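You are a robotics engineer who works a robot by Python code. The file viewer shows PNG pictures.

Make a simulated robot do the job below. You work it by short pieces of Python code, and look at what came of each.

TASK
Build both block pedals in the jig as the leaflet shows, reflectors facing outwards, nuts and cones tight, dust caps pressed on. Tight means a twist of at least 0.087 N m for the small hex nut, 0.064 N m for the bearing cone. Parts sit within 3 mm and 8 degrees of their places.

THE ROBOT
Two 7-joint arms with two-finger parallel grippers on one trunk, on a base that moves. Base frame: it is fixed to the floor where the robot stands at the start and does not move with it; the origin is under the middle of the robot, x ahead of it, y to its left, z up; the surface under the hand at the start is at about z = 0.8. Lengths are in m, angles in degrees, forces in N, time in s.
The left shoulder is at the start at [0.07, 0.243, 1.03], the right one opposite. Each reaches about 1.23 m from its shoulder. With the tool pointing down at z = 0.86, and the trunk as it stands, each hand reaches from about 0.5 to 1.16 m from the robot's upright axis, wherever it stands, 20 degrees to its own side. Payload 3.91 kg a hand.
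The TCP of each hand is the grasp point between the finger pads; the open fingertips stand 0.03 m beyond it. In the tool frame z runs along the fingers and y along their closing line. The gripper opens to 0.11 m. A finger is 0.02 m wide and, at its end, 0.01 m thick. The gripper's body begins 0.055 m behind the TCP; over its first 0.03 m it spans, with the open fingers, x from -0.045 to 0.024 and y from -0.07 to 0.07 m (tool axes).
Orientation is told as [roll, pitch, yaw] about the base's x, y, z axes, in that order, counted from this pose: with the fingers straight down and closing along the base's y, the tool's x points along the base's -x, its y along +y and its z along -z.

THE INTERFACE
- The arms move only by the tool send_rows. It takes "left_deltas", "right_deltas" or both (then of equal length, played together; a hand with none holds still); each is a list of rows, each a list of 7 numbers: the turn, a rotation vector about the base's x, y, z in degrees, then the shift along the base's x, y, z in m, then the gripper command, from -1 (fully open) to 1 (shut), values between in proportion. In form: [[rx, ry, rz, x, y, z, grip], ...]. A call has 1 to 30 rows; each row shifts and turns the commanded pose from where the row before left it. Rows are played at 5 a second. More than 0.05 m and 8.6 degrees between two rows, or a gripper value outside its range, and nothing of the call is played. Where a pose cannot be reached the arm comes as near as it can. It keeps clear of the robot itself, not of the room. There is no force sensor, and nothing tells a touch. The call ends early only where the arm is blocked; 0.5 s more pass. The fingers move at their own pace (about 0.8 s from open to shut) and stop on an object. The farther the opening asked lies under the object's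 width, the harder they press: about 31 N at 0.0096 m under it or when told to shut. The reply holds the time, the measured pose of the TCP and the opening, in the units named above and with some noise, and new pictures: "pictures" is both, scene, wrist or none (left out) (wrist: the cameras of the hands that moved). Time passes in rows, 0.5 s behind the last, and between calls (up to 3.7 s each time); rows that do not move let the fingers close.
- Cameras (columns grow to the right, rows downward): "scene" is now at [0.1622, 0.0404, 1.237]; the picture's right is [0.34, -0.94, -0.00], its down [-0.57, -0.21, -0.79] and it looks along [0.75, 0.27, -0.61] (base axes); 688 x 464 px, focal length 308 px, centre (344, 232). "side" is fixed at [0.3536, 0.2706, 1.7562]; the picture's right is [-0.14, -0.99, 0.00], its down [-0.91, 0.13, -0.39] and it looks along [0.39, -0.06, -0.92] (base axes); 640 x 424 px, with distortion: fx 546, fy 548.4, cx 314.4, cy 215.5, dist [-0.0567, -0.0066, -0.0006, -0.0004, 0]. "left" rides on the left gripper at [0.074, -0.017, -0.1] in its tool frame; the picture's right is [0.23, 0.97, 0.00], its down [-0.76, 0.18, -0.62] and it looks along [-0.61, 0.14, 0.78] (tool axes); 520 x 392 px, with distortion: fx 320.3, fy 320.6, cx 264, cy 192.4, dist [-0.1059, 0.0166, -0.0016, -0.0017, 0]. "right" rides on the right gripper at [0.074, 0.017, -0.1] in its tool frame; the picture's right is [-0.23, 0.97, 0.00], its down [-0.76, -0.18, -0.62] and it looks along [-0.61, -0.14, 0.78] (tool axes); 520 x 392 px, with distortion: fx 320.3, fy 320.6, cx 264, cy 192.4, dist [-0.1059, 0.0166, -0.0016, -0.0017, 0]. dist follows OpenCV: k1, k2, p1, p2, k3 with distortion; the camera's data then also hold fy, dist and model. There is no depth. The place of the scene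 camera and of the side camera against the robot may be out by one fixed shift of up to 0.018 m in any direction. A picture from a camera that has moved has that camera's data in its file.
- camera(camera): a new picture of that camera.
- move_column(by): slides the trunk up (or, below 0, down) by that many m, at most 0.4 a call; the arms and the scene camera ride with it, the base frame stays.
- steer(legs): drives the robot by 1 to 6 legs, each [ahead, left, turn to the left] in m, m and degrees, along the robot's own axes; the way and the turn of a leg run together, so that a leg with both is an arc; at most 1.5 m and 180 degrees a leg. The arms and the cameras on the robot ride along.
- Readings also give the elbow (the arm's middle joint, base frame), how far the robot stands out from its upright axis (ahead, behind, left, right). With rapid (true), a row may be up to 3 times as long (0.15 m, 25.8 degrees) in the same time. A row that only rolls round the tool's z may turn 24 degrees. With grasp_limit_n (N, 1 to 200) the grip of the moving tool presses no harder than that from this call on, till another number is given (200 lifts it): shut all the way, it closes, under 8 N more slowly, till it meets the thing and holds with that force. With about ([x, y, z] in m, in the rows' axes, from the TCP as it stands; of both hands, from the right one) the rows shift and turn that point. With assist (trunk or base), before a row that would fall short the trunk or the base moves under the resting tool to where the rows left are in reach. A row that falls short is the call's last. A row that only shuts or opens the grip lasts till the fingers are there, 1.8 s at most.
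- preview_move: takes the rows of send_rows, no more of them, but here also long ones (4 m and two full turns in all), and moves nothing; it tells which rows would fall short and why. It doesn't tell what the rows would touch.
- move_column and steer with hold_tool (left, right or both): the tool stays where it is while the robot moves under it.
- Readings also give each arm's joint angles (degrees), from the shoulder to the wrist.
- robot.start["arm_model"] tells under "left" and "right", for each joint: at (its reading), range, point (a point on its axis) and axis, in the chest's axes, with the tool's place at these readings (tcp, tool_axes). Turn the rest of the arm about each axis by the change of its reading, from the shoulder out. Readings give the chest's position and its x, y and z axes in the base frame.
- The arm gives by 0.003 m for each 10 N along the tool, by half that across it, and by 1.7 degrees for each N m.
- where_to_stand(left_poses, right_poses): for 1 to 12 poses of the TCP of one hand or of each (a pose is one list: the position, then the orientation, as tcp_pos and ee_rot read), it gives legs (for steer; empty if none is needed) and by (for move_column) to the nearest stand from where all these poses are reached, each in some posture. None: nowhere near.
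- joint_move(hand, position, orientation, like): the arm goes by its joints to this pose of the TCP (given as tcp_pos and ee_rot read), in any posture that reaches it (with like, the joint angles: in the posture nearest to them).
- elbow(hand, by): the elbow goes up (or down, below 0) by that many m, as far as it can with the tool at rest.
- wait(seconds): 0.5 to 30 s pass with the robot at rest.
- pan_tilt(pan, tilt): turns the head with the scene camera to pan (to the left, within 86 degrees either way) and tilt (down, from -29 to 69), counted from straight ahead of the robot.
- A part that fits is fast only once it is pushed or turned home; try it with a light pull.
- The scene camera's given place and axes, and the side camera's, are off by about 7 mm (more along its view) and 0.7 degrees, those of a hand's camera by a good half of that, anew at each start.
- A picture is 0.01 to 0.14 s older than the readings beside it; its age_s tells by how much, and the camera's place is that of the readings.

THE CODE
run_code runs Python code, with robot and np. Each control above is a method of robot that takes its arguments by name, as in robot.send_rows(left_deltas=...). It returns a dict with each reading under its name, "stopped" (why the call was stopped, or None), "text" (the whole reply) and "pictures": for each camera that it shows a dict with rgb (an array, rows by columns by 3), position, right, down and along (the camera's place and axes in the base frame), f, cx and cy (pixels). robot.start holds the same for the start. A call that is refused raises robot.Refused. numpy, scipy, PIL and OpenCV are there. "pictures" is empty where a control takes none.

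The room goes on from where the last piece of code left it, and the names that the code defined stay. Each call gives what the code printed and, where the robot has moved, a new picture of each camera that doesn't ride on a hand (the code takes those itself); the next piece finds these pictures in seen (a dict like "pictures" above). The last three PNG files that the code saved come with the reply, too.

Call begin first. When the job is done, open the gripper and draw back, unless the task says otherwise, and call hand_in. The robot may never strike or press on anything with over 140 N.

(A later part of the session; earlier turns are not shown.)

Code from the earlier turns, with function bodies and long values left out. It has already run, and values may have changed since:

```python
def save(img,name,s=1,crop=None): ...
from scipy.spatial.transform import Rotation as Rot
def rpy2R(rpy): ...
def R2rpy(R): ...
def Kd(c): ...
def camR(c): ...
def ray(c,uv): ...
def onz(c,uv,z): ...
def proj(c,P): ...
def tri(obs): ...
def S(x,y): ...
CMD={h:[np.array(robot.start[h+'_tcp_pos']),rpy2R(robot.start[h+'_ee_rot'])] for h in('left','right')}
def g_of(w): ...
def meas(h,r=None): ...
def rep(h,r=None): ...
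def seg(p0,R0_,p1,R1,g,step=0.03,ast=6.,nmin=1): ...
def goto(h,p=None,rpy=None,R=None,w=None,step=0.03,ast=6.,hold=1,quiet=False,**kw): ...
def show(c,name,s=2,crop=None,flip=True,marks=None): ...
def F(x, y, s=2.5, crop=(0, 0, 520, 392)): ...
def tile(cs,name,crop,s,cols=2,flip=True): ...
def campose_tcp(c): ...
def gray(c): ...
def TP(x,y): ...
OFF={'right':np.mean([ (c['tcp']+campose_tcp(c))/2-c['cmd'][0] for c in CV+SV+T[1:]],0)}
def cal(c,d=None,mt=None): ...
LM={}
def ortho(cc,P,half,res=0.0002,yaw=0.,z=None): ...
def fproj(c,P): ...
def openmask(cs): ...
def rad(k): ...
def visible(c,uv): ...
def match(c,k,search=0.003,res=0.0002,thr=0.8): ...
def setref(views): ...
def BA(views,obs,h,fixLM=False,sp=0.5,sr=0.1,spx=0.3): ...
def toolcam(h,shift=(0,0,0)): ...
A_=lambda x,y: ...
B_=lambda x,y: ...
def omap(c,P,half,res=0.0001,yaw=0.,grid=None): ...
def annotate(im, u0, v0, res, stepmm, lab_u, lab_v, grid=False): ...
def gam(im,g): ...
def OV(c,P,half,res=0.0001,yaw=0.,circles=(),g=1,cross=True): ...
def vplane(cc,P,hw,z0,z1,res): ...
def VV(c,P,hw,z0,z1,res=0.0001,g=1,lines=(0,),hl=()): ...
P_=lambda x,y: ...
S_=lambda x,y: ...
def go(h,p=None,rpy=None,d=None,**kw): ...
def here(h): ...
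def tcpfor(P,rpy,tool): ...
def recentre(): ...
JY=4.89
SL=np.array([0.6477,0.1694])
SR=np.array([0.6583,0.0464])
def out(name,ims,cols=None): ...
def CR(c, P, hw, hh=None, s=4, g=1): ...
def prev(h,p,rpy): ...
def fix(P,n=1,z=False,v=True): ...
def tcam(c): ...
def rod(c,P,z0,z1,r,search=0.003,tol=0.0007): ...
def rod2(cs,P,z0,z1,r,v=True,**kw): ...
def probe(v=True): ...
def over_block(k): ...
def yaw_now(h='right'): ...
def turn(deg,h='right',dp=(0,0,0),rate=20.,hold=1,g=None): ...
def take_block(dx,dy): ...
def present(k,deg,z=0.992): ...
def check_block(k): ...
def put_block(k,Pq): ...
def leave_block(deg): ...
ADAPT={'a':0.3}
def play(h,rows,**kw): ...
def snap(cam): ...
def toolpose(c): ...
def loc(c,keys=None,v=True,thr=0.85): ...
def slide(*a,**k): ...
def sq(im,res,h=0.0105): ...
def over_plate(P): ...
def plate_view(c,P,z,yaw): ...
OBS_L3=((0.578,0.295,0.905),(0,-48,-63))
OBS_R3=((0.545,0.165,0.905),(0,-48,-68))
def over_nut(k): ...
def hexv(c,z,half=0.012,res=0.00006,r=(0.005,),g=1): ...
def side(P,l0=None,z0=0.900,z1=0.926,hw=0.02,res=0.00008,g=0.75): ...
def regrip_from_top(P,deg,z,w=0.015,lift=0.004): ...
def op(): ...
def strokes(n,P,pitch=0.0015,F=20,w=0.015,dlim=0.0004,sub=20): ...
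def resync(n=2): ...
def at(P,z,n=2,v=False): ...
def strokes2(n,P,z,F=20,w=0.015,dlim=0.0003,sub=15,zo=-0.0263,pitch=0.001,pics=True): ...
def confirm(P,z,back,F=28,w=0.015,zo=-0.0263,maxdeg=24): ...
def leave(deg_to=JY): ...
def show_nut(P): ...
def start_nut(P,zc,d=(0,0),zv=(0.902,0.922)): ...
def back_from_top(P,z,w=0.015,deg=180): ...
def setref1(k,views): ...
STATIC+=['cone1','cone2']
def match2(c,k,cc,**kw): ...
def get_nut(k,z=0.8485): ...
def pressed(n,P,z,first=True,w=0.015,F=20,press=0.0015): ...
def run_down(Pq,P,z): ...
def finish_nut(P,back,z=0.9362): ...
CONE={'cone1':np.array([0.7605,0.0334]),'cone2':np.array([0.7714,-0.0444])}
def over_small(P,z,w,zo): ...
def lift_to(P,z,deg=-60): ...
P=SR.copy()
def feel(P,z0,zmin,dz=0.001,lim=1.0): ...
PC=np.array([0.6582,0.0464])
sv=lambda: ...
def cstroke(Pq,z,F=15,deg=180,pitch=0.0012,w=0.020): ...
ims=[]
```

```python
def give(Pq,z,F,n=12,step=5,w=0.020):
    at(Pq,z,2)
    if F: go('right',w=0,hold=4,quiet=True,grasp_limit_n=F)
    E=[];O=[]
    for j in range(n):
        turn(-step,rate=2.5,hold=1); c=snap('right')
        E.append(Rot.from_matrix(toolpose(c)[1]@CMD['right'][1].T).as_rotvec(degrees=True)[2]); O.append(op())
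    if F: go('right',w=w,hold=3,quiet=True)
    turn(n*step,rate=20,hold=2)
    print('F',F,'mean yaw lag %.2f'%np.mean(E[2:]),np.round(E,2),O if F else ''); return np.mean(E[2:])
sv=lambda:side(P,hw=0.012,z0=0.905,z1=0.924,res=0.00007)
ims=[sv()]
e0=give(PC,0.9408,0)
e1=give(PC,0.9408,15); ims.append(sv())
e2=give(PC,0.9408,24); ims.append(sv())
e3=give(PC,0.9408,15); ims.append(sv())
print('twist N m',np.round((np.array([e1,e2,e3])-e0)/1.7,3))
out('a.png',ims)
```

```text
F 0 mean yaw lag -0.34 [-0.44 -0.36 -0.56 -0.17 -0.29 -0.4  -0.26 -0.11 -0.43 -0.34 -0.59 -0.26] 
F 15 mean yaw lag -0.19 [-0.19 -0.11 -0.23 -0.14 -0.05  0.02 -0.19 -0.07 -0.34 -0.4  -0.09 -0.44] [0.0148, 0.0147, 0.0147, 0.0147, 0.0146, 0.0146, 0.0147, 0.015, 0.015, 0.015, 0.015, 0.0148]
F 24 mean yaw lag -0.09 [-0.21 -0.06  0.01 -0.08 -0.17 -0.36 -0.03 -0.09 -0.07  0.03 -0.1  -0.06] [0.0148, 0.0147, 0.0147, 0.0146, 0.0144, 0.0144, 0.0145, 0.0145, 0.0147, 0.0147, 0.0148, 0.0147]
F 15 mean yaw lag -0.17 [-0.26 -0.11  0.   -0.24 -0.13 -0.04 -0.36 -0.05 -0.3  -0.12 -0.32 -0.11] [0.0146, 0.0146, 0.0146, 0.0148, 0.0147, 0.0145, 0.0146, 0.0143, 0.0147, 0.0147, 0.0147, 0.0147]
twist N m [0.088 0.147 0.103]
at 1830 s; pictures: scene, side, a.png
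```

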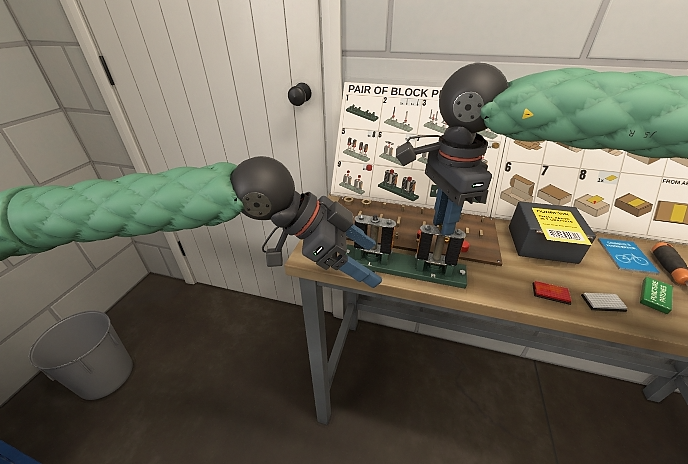

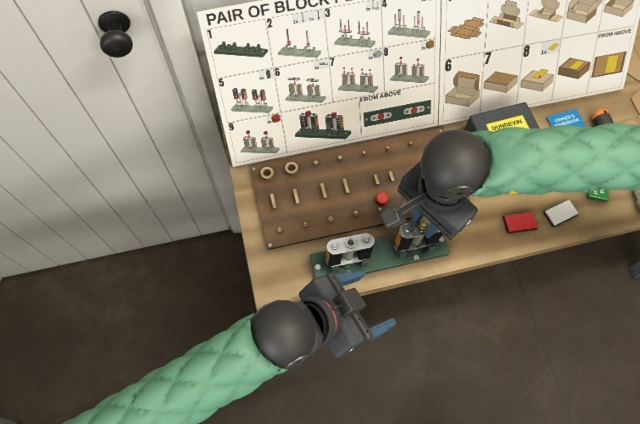

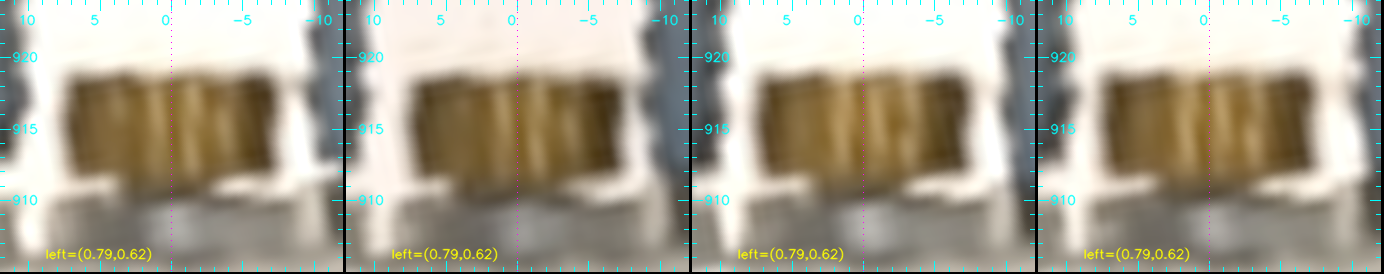

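```python
leave()
ADAPT['a']=0.3
go('left',(0.535,0.27,0.91),(0,-46,-68),quiet=True); go('left',*OBS_L3,w=0.09,hold=3,quiet=True)
a,t=over_small(CONE['cone1'],0.8385,0.022,0)
out('a.png',[hexv(a,0.8162-t[2],0.016,0.00008,r=(0.0035,0.0078)),CR(a,LM['cone1'],70,60,3)])
```

```text
tcp [0.7603 0.0332 0.8388] lag [-0.02 -0.02  0.05] open 0.0223
2
at 1842 s; pictures: scene, side, a.png
```

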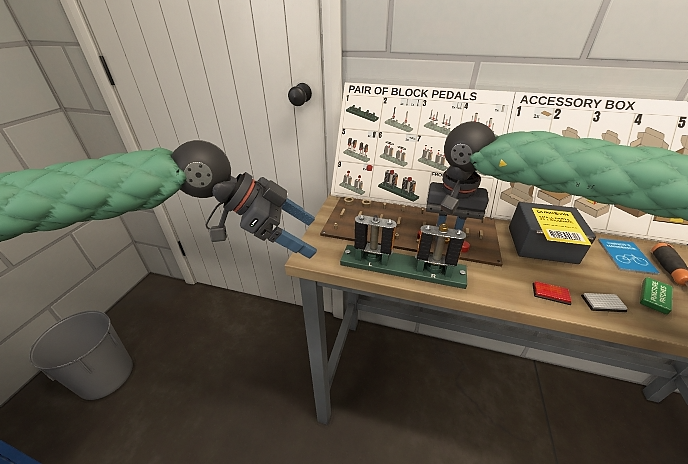

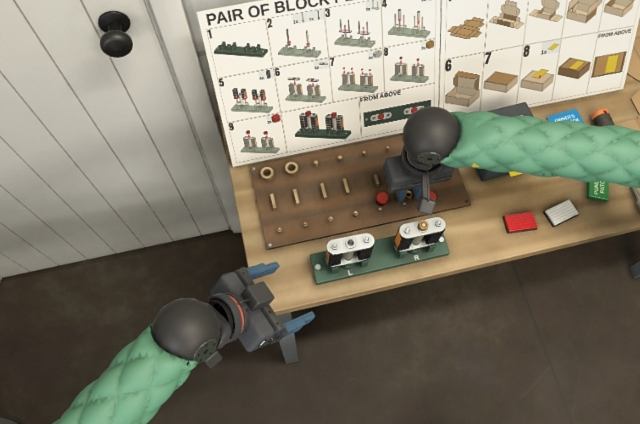

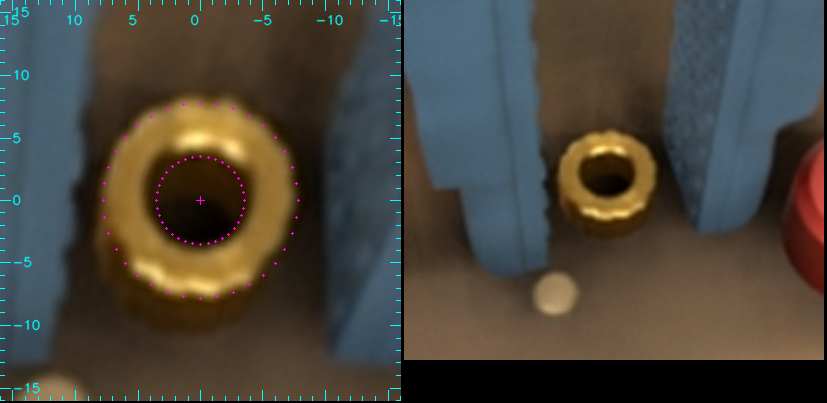

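```python
go('right',d=(0.0002,0.0001,0),hold=1,quiet=True)
go('right',w=0.0,hold=5,quiet=True,grasp_limit_n=20); print(op()); STATIC.remove('cone1')
P=SL.copy()
b,t,e=lift_to(P,0.9505)
l=snap('left'); loc(l); SD={'d':l.get('d'),'off':l['off']}
out('a.png',[hexv(b,-0.0226,0.014,0.0001,r=(0.0035,0.0078),g=0.8),side(P,hw=0.02,z0=0.903,z1=0.932)])
```

```text
0.0145
  tcp [0.6477 0.1694 0.9505] lag [ 0.02 -0.    0.01] open 0.0145
left loc d [ 1.34 -2.77  0.01  0.07 -0.04  0.  ] {'R': 0.19, 'sFL': 0.11}
at 1853 s; pictures: scene, side, a.png
```

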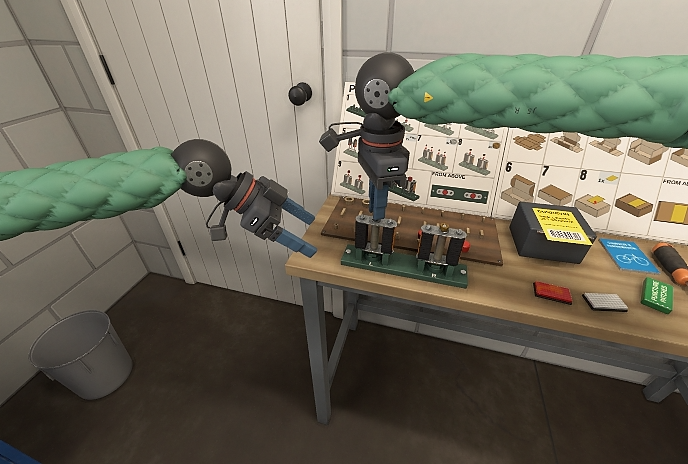

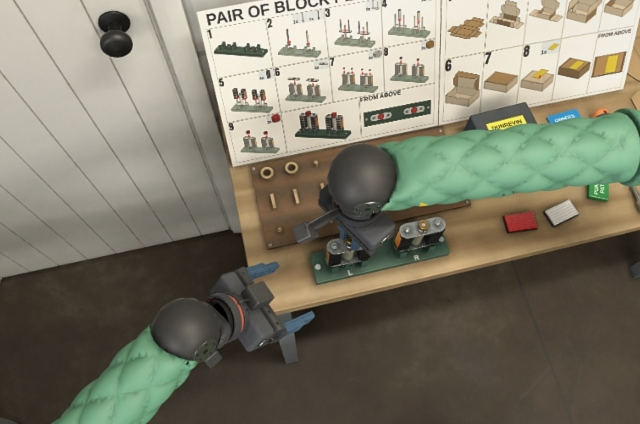

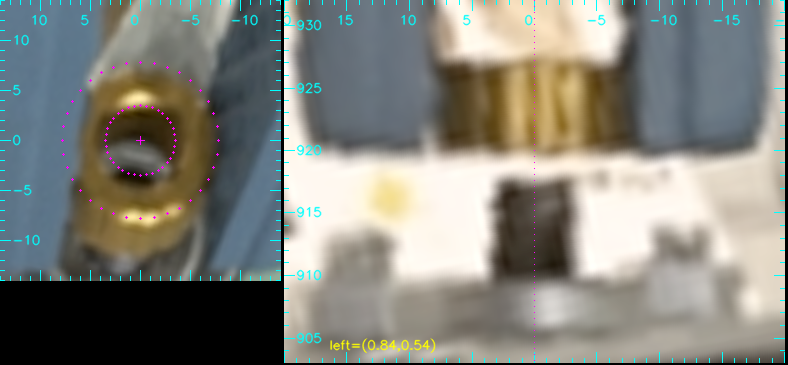

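```python
go('right',d=(0.0002,-0.0002,0),hold=1,quiet=True)
t=feel(P,0.9475,0.9415)
sv=lambda:side(P,hw=0.014,z0=0.904,z1=0.926)
ims=[sv()]
assert t[2]<0.9465
PC=np.array([0.6478,0.1693])
go('right',d=(0,0,0.0003),hold=1,quiet=True)
turn(-180,rate=10,dp=(0,0,-0.0004),hold=2); probe()
go('right',d=(0,0,0.0008),hold=1,quiet=True); go('right',w=0.020,hold=3,quiet=True); turn(180,rate=20,hold=2)
at(PC,0.9435,2); ims.append(sv())
for i in range(2):
    cstroke(PC,0.9432,pitch=0.001)
at(PC,0.9425,2); ims.append(sv())
out('a.png',ims)
```

```text
tcp [0.6477 0.1696 0.9471] lag [-0.24  0.38 -0.36] open 0.0145
  tcp [0.6477 0.1698 0.946 ] lag [-0.23  0.65 -0.52] open 0.0145
  tcp [0.6479 0.1695 0.9453] lag [ 0.    0.29 -0.18] open 0.0145
  tcp [0.6479 0.1692 0.9445] lag [-0.06 -0.04 -0.01] open 0.0145
  tcp [0.6485 0.1687 0.9441] lag [ 0.6  -0.47  0.6 ] open 0.0145
  tcp [0.649  0.1683 0.9437] lag [ 1.09 -0.92  1.18] open 0.0145
  tcp [0.6479 0.1692 0.9424] lag [0. 0. 0.] open 0.0145
[0.0145, 0.0145, 0.0145, 0.0145]
[0.0149, 0.0149, 0.0149, 0.0149]
at 1890 s; pictures: scene, side, a.png
```

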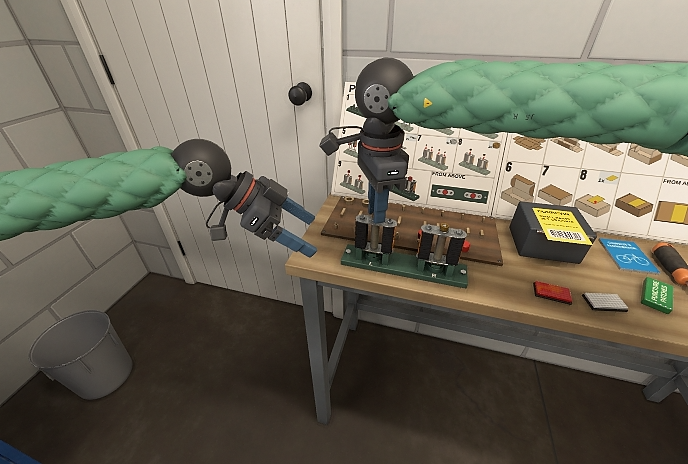

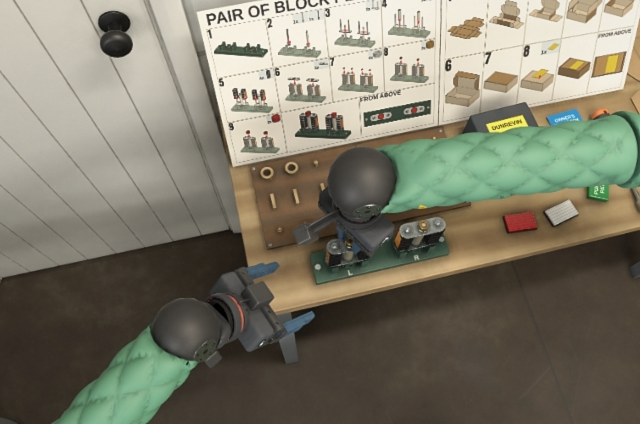

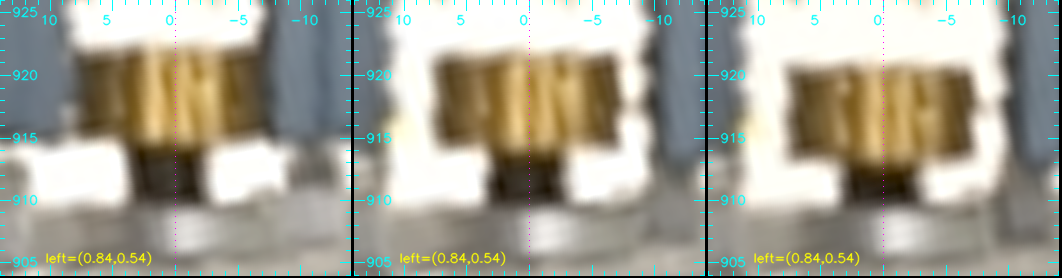

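```python
sv=lambda:side(P,hw=0.012,z0=0.905,z1=0.924,res=0.00008)
ims=[]
for i in range(6):
    cstroke(PC,0.9423,pitch=0.001)
    if i>=3: ims.append(sv())
e0=give(PC,0.9420,0)
e2=give(PC,0.9420,24); ims.append(sv())
e3=give(PC,0.9420,15); ims.append(sv())
print('twist N m',np.round((np.array([e2,e3])-e0)/1.7,3))
out('a.png',ims)
```

```text
[0.0145, 0.0145, 0.0145, 0.0145]
[0.0147, 0.0147, 0.0147, 0.0147]
[0.0145, 0.0145, 0.0145, 0.0147]
[0.0145, 0.0144, 0.0144, 0.0144]
[0.0142, 0.0142, 0.0142, 0.0142]
[0.0144, 0.0143, 0.0147, 0.0147]
F 0 mean yaw lag -0.37 [-0.61 -0.09 -0.29 -0.4  -0.38 -0.58 -0.59 -0.21 -0.35 -0.32 -0.3  -0.32] 
F 24 mean yaw lag -0.13 [-0.23 -0.14 -0.25 -0.12 -0.07 -0.02 -0.01 -0.24 -0.13  0.   -0.19 -0.33] [0.0144, 0.0143, 0.0141, 0.0141, 0.0143, 0.0144, 0.0144, 0.0144, 0.0144, 0.0144, 0.0144, 0.0143]
F 15 mean yaw lag -0.20 [-0.15 -0.03 -0.3  -0.15 -0.06 -0.13 -0.38 -0.3  -0.22 -0.18 -0.14 -0.1 ] [0.0148, 0.0148, 0.0147, 0.0145, 0.0145, 0.0147, 0.0147, 0.0147, 0.0147, 0.0146, 0.0147, 0.0147]
twist N m [0.142 0.104]
at 1992 s; pictures: scene, side, a.png
```

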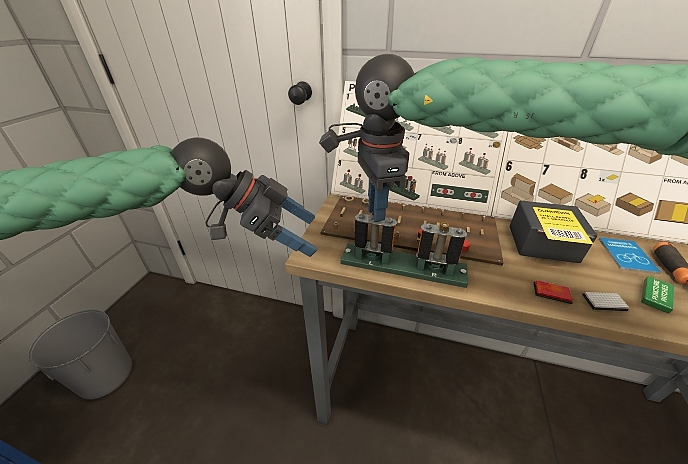

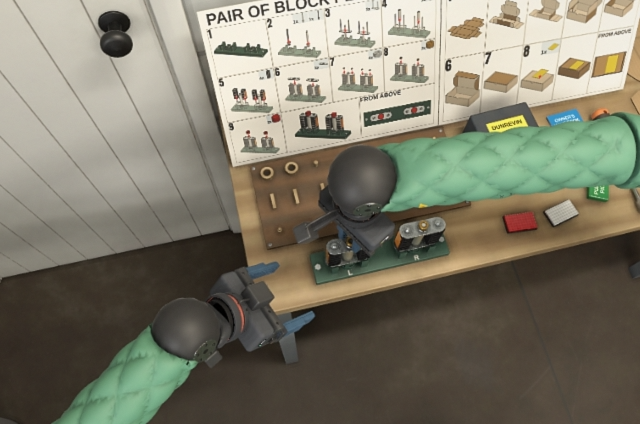

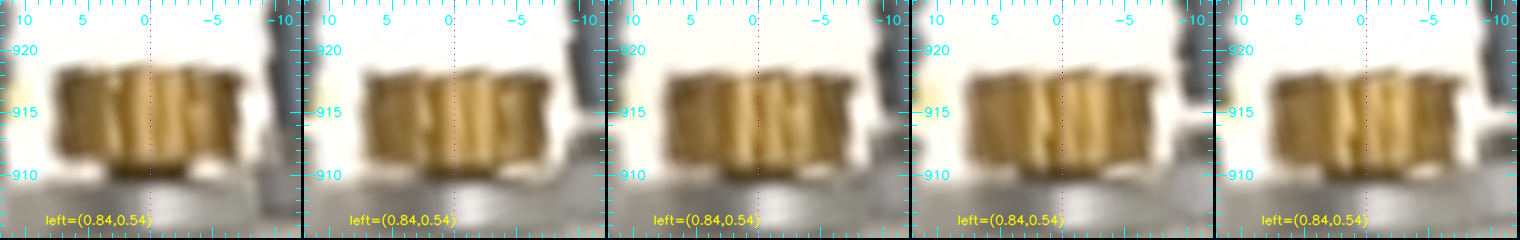

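```python
leave()
CAP={'cap1':np.array([0.7582,0.0843]),'cap2':np.array([0.7479,-0.0040])}
a,t=over_small(CAP['cap1'],0.8425,0.033,0)
out('a.png',[hexv(a,0.822-t[2],0.02,0.0001,r=(0.0115,)),CR(a,LM['cap1'],70,60,3)])
```

```text
tcp [0.7585 0.084  0.8426] lag [ 0.01 -0.   -0.01] open 0.0327
2
at 2002 s; pictures: scene, side, a.png
```

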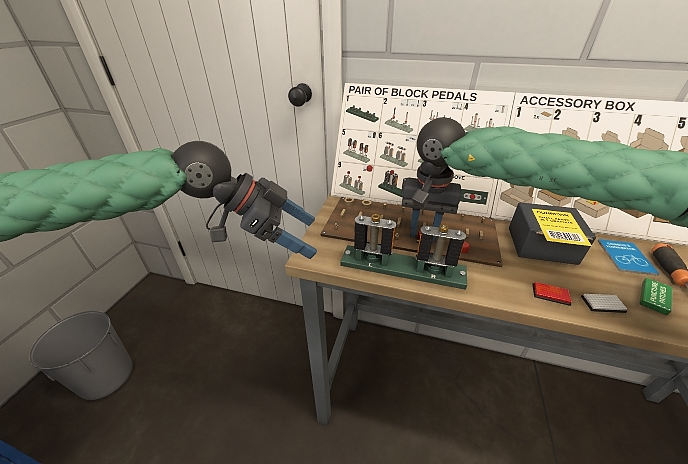

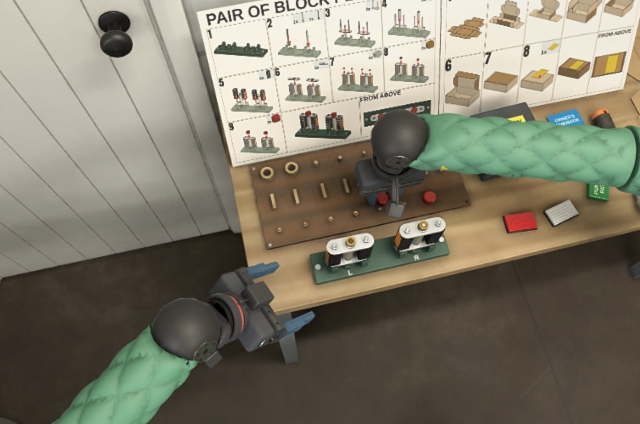

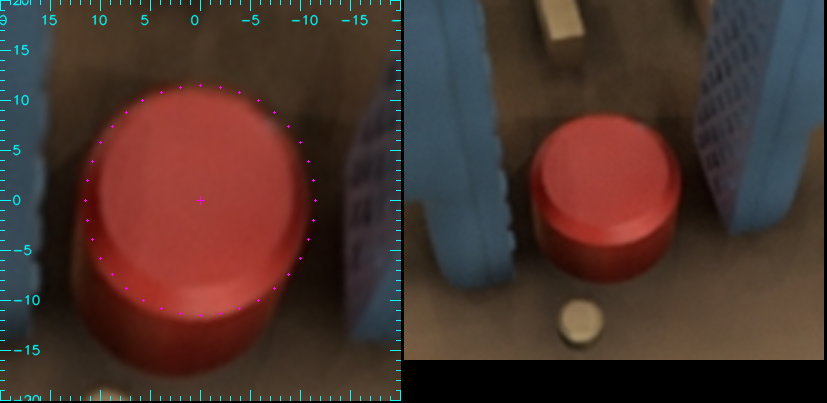

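```python
go('right',d=(0.0001,0.0006,0),hold=1,quiet=True)
go('right',w=0.0,hold=5,quiet=True,grasp_limit_n=25); print(op())
def lift_to(P,z,deg=-60):
    go('right',d=(0,0,0.01),step=0.003,quiet=True)
    go('right',d=(0,0,0.972-here('right')[2]),step=0.02,quiet=True)
    go('right',(P[0],P[1],0.972),step=0.025,hold=1,quiet=True)
    turn(deg,rate=15); resync()
    go('right',(P[0],P[1],z+0.0005),step=0.004,hold=2,quiet=True); at(P,z,3)
    return probe()
P=SL.copy(); b,t,e=lift_to(P,0.9565)
out('a.png',[hexv(b,-0.0195,0.018,0.0001,r=(0.0097,0.0115)),side(P,hw=0.022,z0=0.902,z1=0.934)])
```

```text
0.0215
  tcp [0.6477 0.1694 0.9565] lag [0. 0. 0.] open 0.0215
at 2013 s; pictures: scene, side, a.png
```

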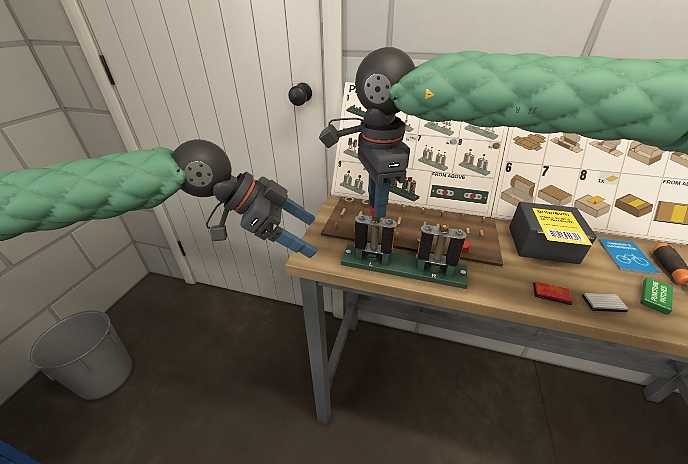

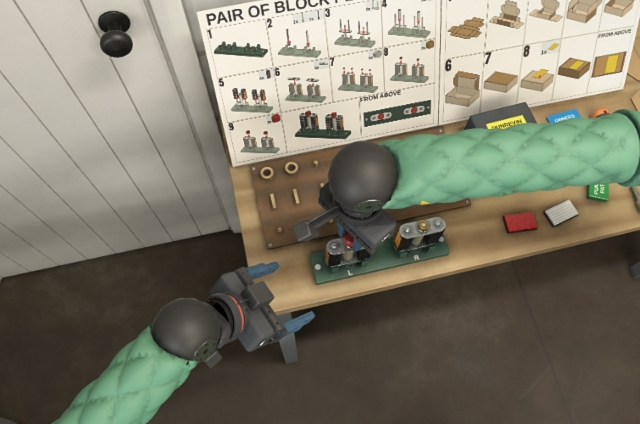

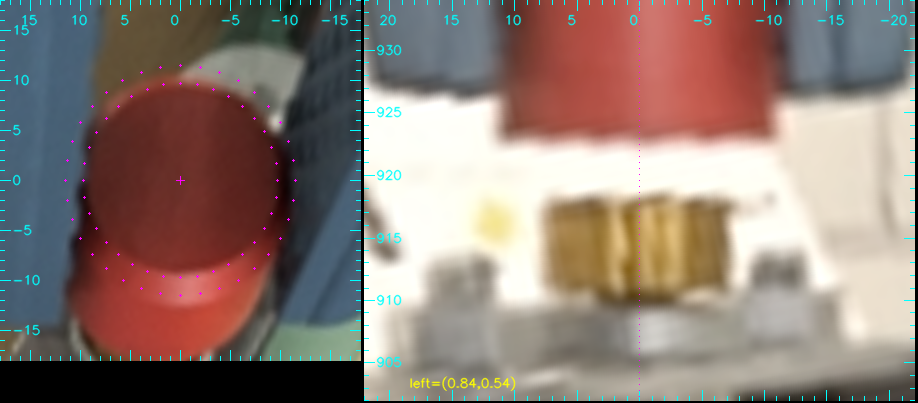

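```python
for deg in (60,-90):
    turn(deg,rate=15,hold=3); c=snap('right'); loc(c); print(yaw_now(),cal(c)['tcp'])
    if deg==60: c5=c
out('a.png',[CR(c5,(*SL,0.915),80,70,3),CR(c,(*SL,0.915),80,70,3),side(P,hw=0.022,z0=0.902,z1=0.934)])
```

```text
right loc d [ 0.67 -0.2  -0.43  0.01  0.03 -0.08] {'boltL': 0.09, 'L': 0.2, 'R': 0.11, 'peg2': 0.32, 'sFL': 0.08}
4.890000000002975 [0.6484 0.1692 0.9561]
right loc d [-0.18 -0.05 -0.02 -0.    0.   -0.  ] {'peg2': 0.01}
-85.11000000000044 [0.6475 0.1693 0.9565]
at 2016 s; pictures: scene, side, a.png
```

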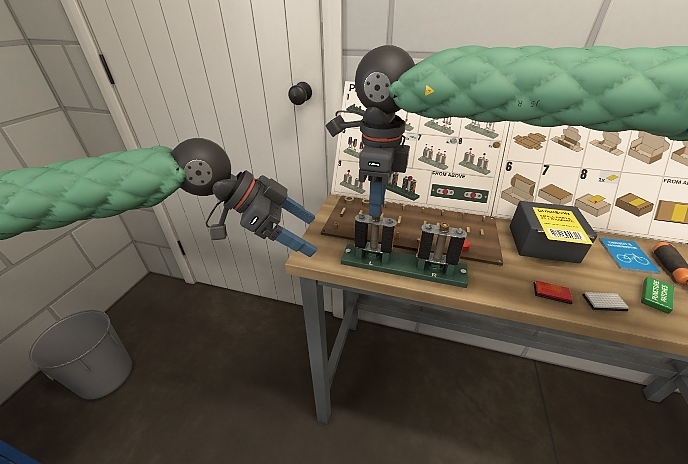

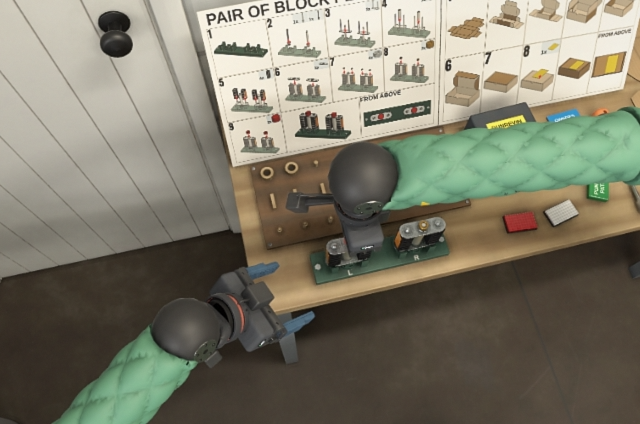

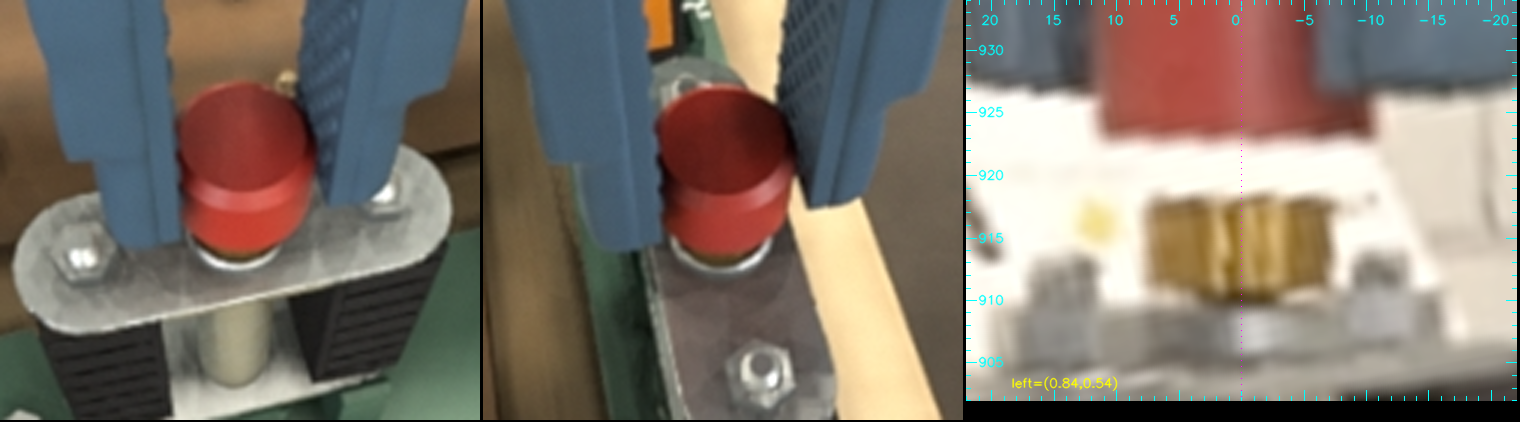

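```python
sv=lambda:side(P,hw=0.02,z0=0.901,z1=0.927,res=0.0001)
go('right',d=(-0.0001,0,-0.012),step=0.0015,hold=3,quiet=True); ims=[sv()]; rep('right')
for i in range(3):
    go('right',d=(0,0,-0.0025),step=0.0007,hold=3,quiet=True); ims.append(sv()); rep('right')
out('a.png',ims)
```

```text
t=2018 right pos=[0.6464 0.17   0.9439] rot=[0.4, -0.2, -85.4] open=0.0215 err(mm)=[-2.3  1.4 29.5] rerr=[-0.2 -0.4 -0.3] j=[103.7, 13.6, -92.9, 102.9, -77.8, 87.2, -5.9] stop=None
t=2020 right pos=[0.6474 0.1689 0.9424] rot=[0.4, -0.1, -85.4] open=0.0215 err(mm)=[-1.3  0.3 30.5] rerr=[-0.1 -0.4 -0.3] j=[103.5, 13.6, -93.0, 103.0, -78.0, 87.0, -5.8] stop=None
t=2021 right pos=[0.6476 0.1684 0.9395] rot=[0.4, -0.1, -85.4] open=0.0215 err(mm)=[-1.1 -0.2 30.1] rerr=[-0.1 -0.4 -0.3] j=[103.4, 13.6, -93.1, 103.1, -78.1, 86.9, -5.7] stop=None
t=2023 right pos=[0.6474 0.1685 0.9391] rot=[0.4, 0.0, -85.4] open=0.0215 err(mm)=[-1.3 -0.1 32.2] rerr=[ 0.  -0.4 -0.3] j=[103.3, 13.6, -93.1, 103.2, -78.2, 86.8, -5.7] stop=None
at 2023 s; pictures: scene, side, a.png
```

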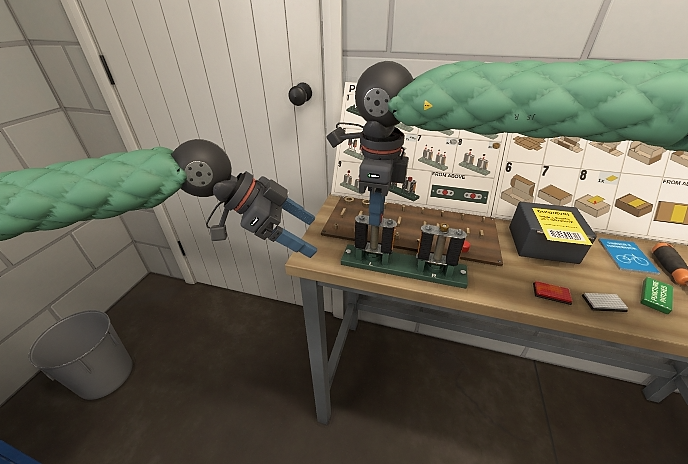

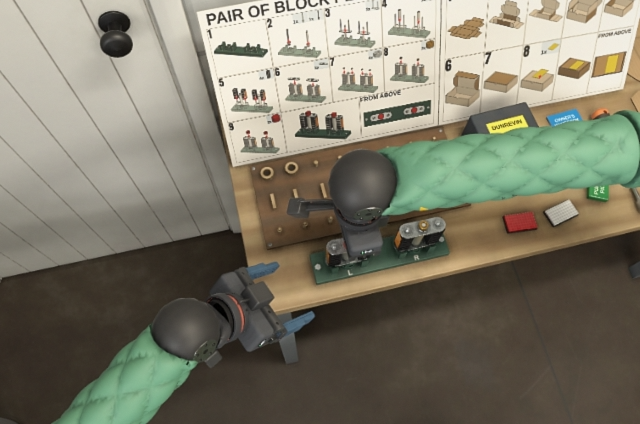

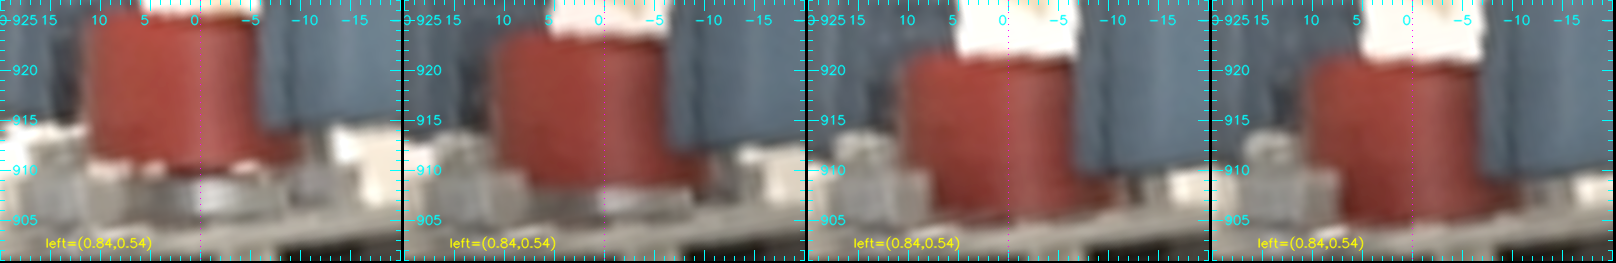

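```python
sw=lambda:side(P,hw=0.035,z0=0.895,z1=0.927,res=0.00012)
go('right',d=(0,0,-0.0035),step=0.0007,hold=4,quiet=True); ims=[sw()]; rep('right')
z=meas('right')[0][2]
go('right',d=(0,0,0.0055),step=0.001,hold=3,quiet=True); ims.append(sw()); rep('right')
go('right',d=(0,0,0.0025),step=0.0005,hold=3,quiet=True); ims.append(sw()); rep('right')
out('a.png',ims)
```

```text
t=2025 right pos=[0.648  0.1684 0.939 ] rot=[0.3, 0.1, -85.3] open=0.0215 err(mm)=[-0.7 -0.2 35.6] rerr=[ 0.1 -0.3 -0.2] j=[103.2, 13.6, -93.1, 102.9, -78.1, 86.9, -5.9] stop=None
t=2027 right pos=[0.6479 0.1704 0.9405] rot=[0.1, -0.1, -85.3] open=0.0215 err(mm)=[-0.8  1.8 31.6] rerr=[-0.1 -0.1 -0.2] j=[103.2, 13.5, -93.0, 102.8, -77.9, 87.1, -6.0] stop=None
t=2028 right pos=[0.6477 0.1696 0.941 ] rot=[0.1, -0.1, -85.3] open=0.0215 err(mm)=[-1.   1.  29.6] rerr=[-0.1 -0.1 -0.2] j=[103.4, 13.6, -92.9, 103.0, -77.9, 87.2, -5.9] stop=None
at 2028 s; pictures: scene, side, a.png
```

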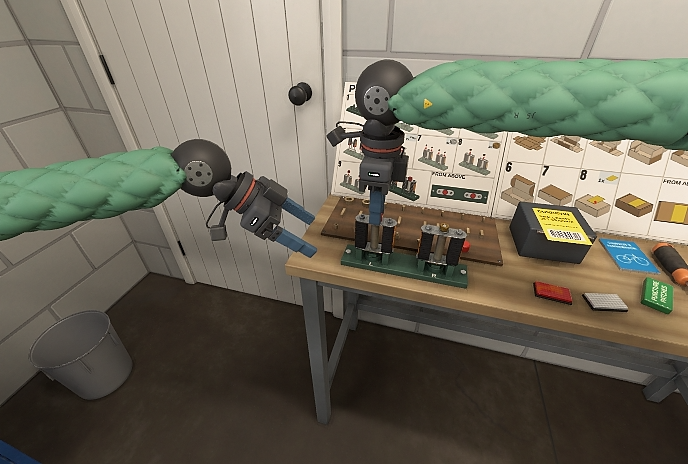

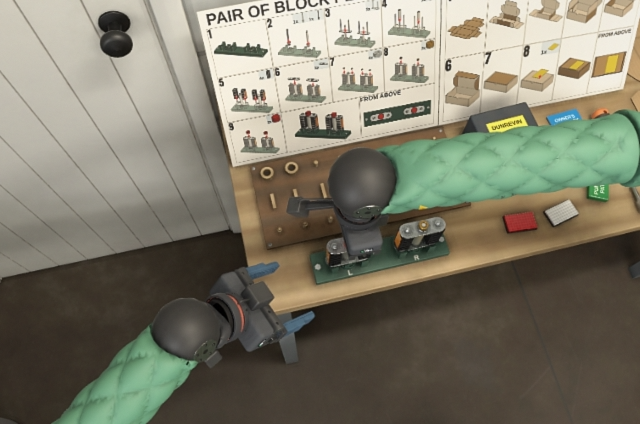

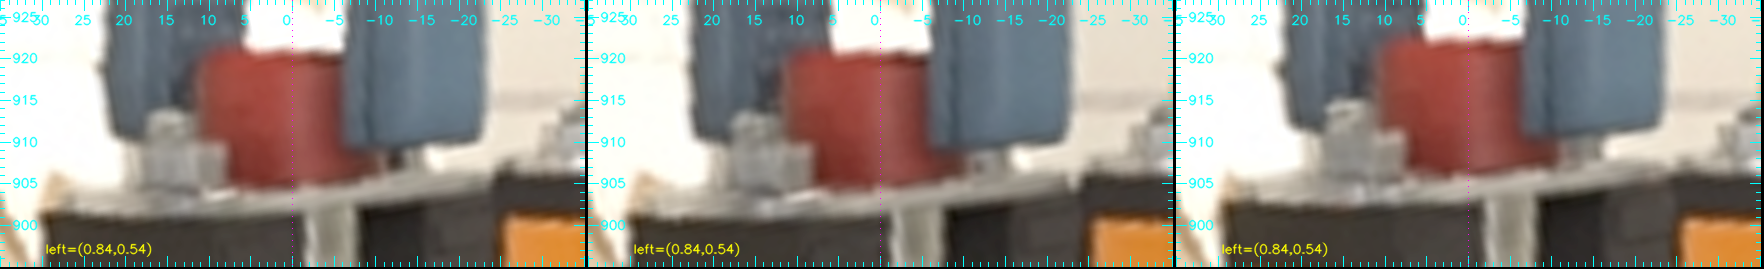

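```python
go('right',d=(0,0,-0.005),step=0.0007,hold=3,quiet=True); ims=[sw()]
go('right',d=(0,0,0.002),hold=1,quiet=True)
go('right',w=0.032,hold=4,quiet=True)
go('right',d=(0,0,0.035),step=0.008,hold=2,quiet=True); ims.append(sw())
OFF['right']=meas('right')[0]-CMD['right'][0]
ADAPT['a']=0.3
go('right',(0.72,0.06,0.975),(0,0,JY),ast=8,quiet=True)
go('left',(0.535,0.27,0.91),(0,-46,-68),w=0.08,quiet=True); go('left',*OBS_R3,hold=3,quiet=True)
l=snap('left'); loc(l); SD={'d':l.get('d'),'off':l['off']}
a,t=over_small(CAP['cap2'],0.8425,0.033,0); rep('right')
out('a.png',ims+[hexv(a,0.822-t[2],0.02,0.0001,r=(0.0115,))])
```

```text
left loc d [ 1.    0.5   0.22  0.   -0.02  0.03] {'R': 0.06}
  tcp [ 0.7472 -0.004   0.8428] lag [-0.71 -0.01  0.27] open 0.0329
3
t=2048 right pos=[ 0.7463 -0.0044  0.8419] rot=[0.2, -0.2, 4.5] open=0.0329 err(mm)=[-2.6  0.1 30.8] rerr=[ 0.2 -0.2 -0.4] j=[91.1, 29.4, -90.8, 102.9, -89.6, 89.0, -111.0] stop=None
at 2048 s; pictures: scene, side, a.png
```

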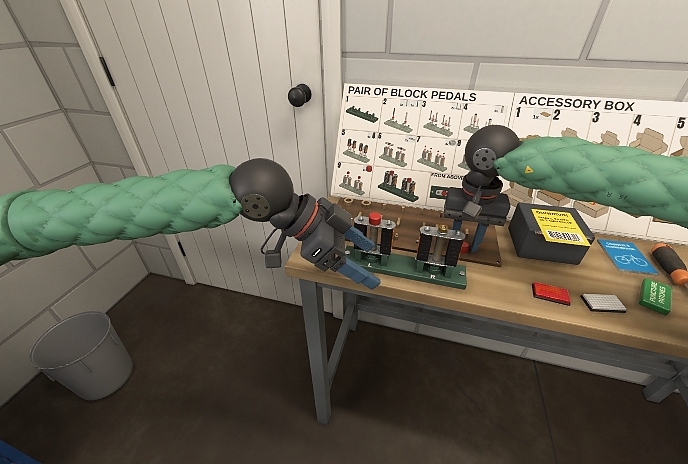

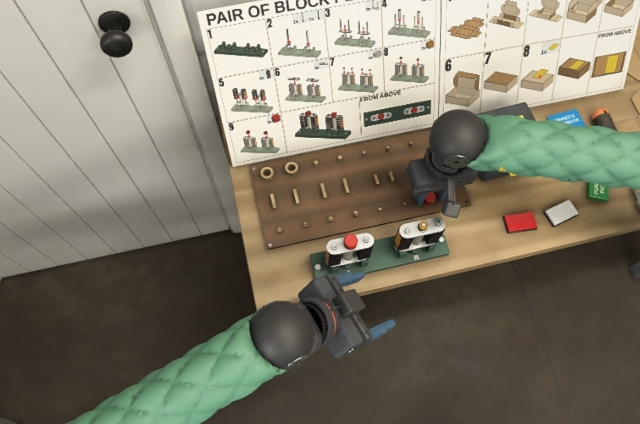

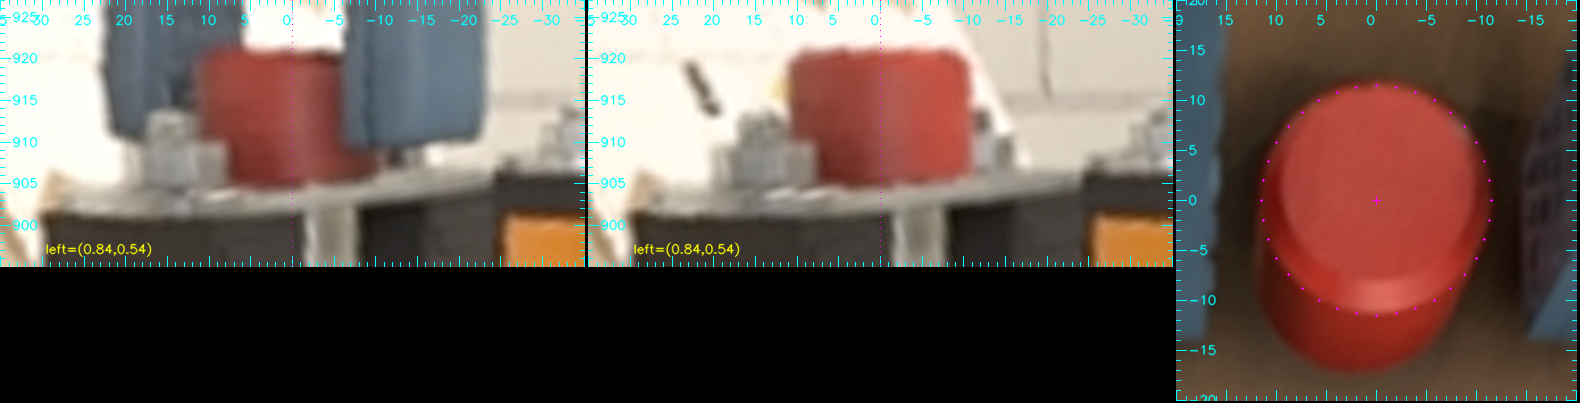

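```python
go('right',d=(0.0005,0,0),hold=1,quiet=True)
go('right',w=0.0,hold=5,quiet=True,grasp_limit_n=25); print(op())
P=SR.copy(); b,t,e=lift_to(P,0.9565,deg=-0.01); print(b.get('nlm'))
turn(-90,rate=15,hold=3); c=snap('right'); loc(c); print(cal(c)['tcp'])
out('a.png',[hexv(c,-0.0195,0.018,0.0001,r=(0.0097,0.0115)),CR(c,(*SR,0.915),60,60,3),side(P,hw=0.022,z0=0.902,z1=0.934)])
```

```text
0.0222
  tcp [0.6584 0.0465 0.9567] lag [-0.    0.01  0.05] open 0.0222
2
right loc d [ 0.86 -0.6  -1.07  0.01 -0.01  0.08] {'peg2': 0.2, 'sFR': 0.33}
[0.6593 0.0458 0.9555]
at 2061 s; pictures: scene, side, a.png
```

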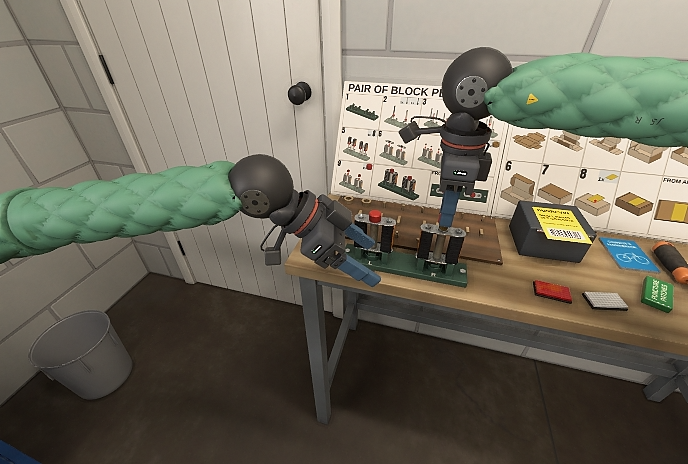

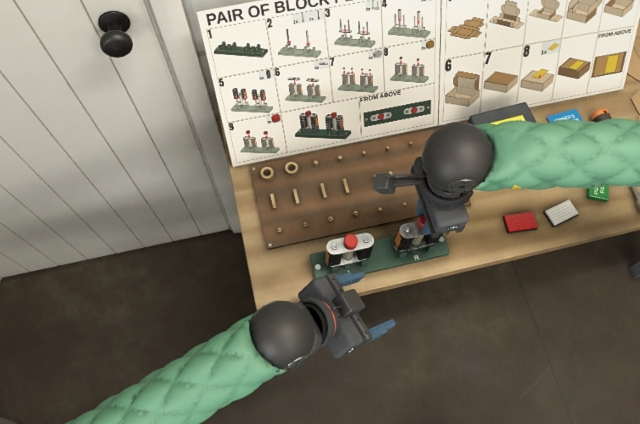

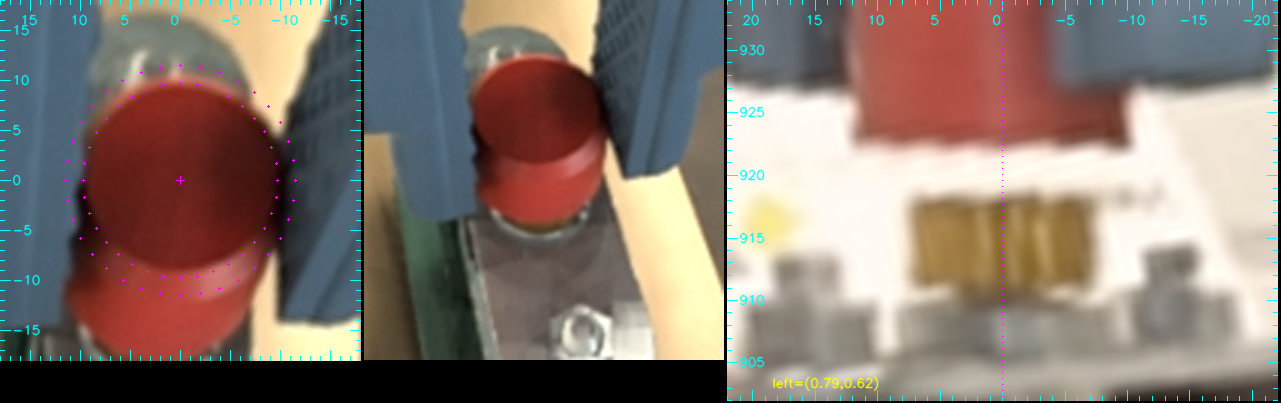

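```python
go('right',d=(-0.001,-0.0001,-0.002),hold=3,quiet=True); ims=[sv()]
go('right',d=(0,0,-0.0095),step=0.0015,hold=3,quiet=True); ims.append(sv()); rep('right')
for i in range(2):
    go('right',d=(0,0,-0.003),step=0.0007,hold=3,quiet=True); ims.append(sv()); rep('right')
out('a.png',ims)
```

```text
t=2064 right pos=[0.6561 0.0459 0.9446] rot=[0.3, -0.2, -85.2] open=0.0222 err(mm)=[-2.4  0.  30.5] rerr=[-0.2 -0.3 -0.1] j=[102.5, 26.3, -91.6, 110.7, -78.9, 89.7, -10.6] stop=None
t=2065 right pos=[0.6581 0.0462 0.9421] rot=[0.3, -0.2, -85.2] open=0.0222 err(mm)=[-0.4  0.3 31. ] rerr=[-0.2 -0.3 -0.1] j=[102.3, 26.3, -91.7, 110.7, -79.1, 89.6, -10.6] stop=None
t=2067 right pos=[0.6567 0.0467 0.9406] rot=[0.3, -0.2, -85.3] open=0.0222 err(mm)=[-1.8  0.8 32.5] rerr=[-0.2 -0.3 -0.2] j=[102.2, 26.4, -91.7, 110.9, -79.4, 89.4, -10.5] stop=None
at 2067 s; pictures: scene, side, a.png
```

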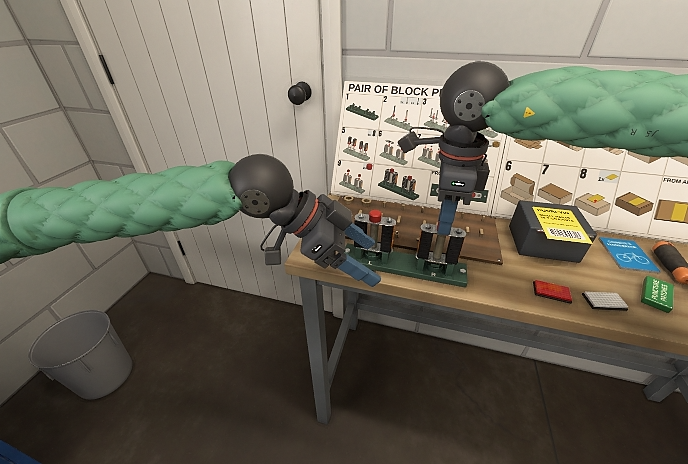

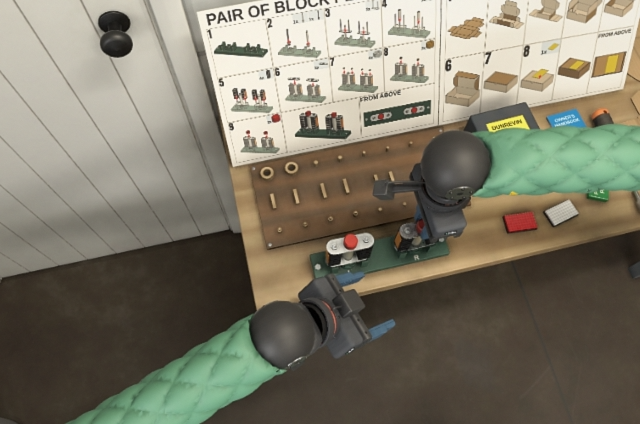

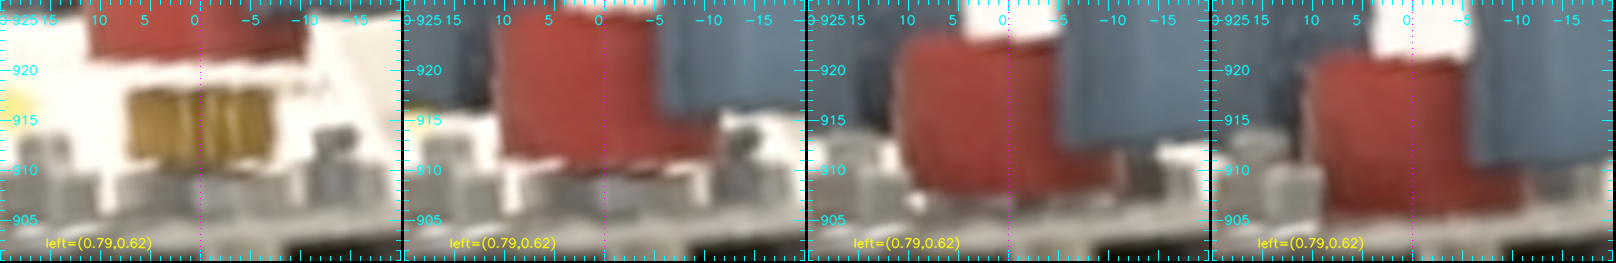

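```python
go('right',d=(0,0,-0.0048),step=0.0007,hold=4,quiet=True); ims=[sw()]; rep('right')
go('right',d=(0,0,0.0055),step=0.001,hold=3,quiet=True); ims.append(sw()); rep('right')
go('right',d=(0,0,0.0025),step=0.0005,hold=3,quiet=True); ims.append(sw()); rep('right')
out('a.png',ims)
```

```text
t=2069 right pos=[0.6572 0.0472 0.9405] rot=[0.2, -0.3, -85.1] open=0.0222 err(mm)=[-1.3  1.3 37.2] rerr=[-0.3 -0.2  0. ] j=[102.1, 26.2, -91.8, 110.6, -79.4, 89.6, -10.6] stop=None
t=2071 right pos=[0.6571 0.0463 0.9408] rot=[0.1, -0.2, -85.1] open=0.0222 err(mm)=[-1.4  0.4 32. ] rerr=[-0.2 -0.1  0. ] j=[102.1, 26.3, -91.7, 110.7, -79.3, 89.6, -10.6] stop=None
t=2073 right pos=[0.6571 0.0467 0.9402] rot=[0.4, -0.3, -85.2] open=0.0222 err(mm)=[-1.4  0.8 28.9] rerr=[-0.3 -0.4 -0.1] j=[102.2, 26.3, -91.6, 110.9, -79.4, 89.6, -10.3] stop=None
at 2073 s; pictures: scene, side, a.png
```

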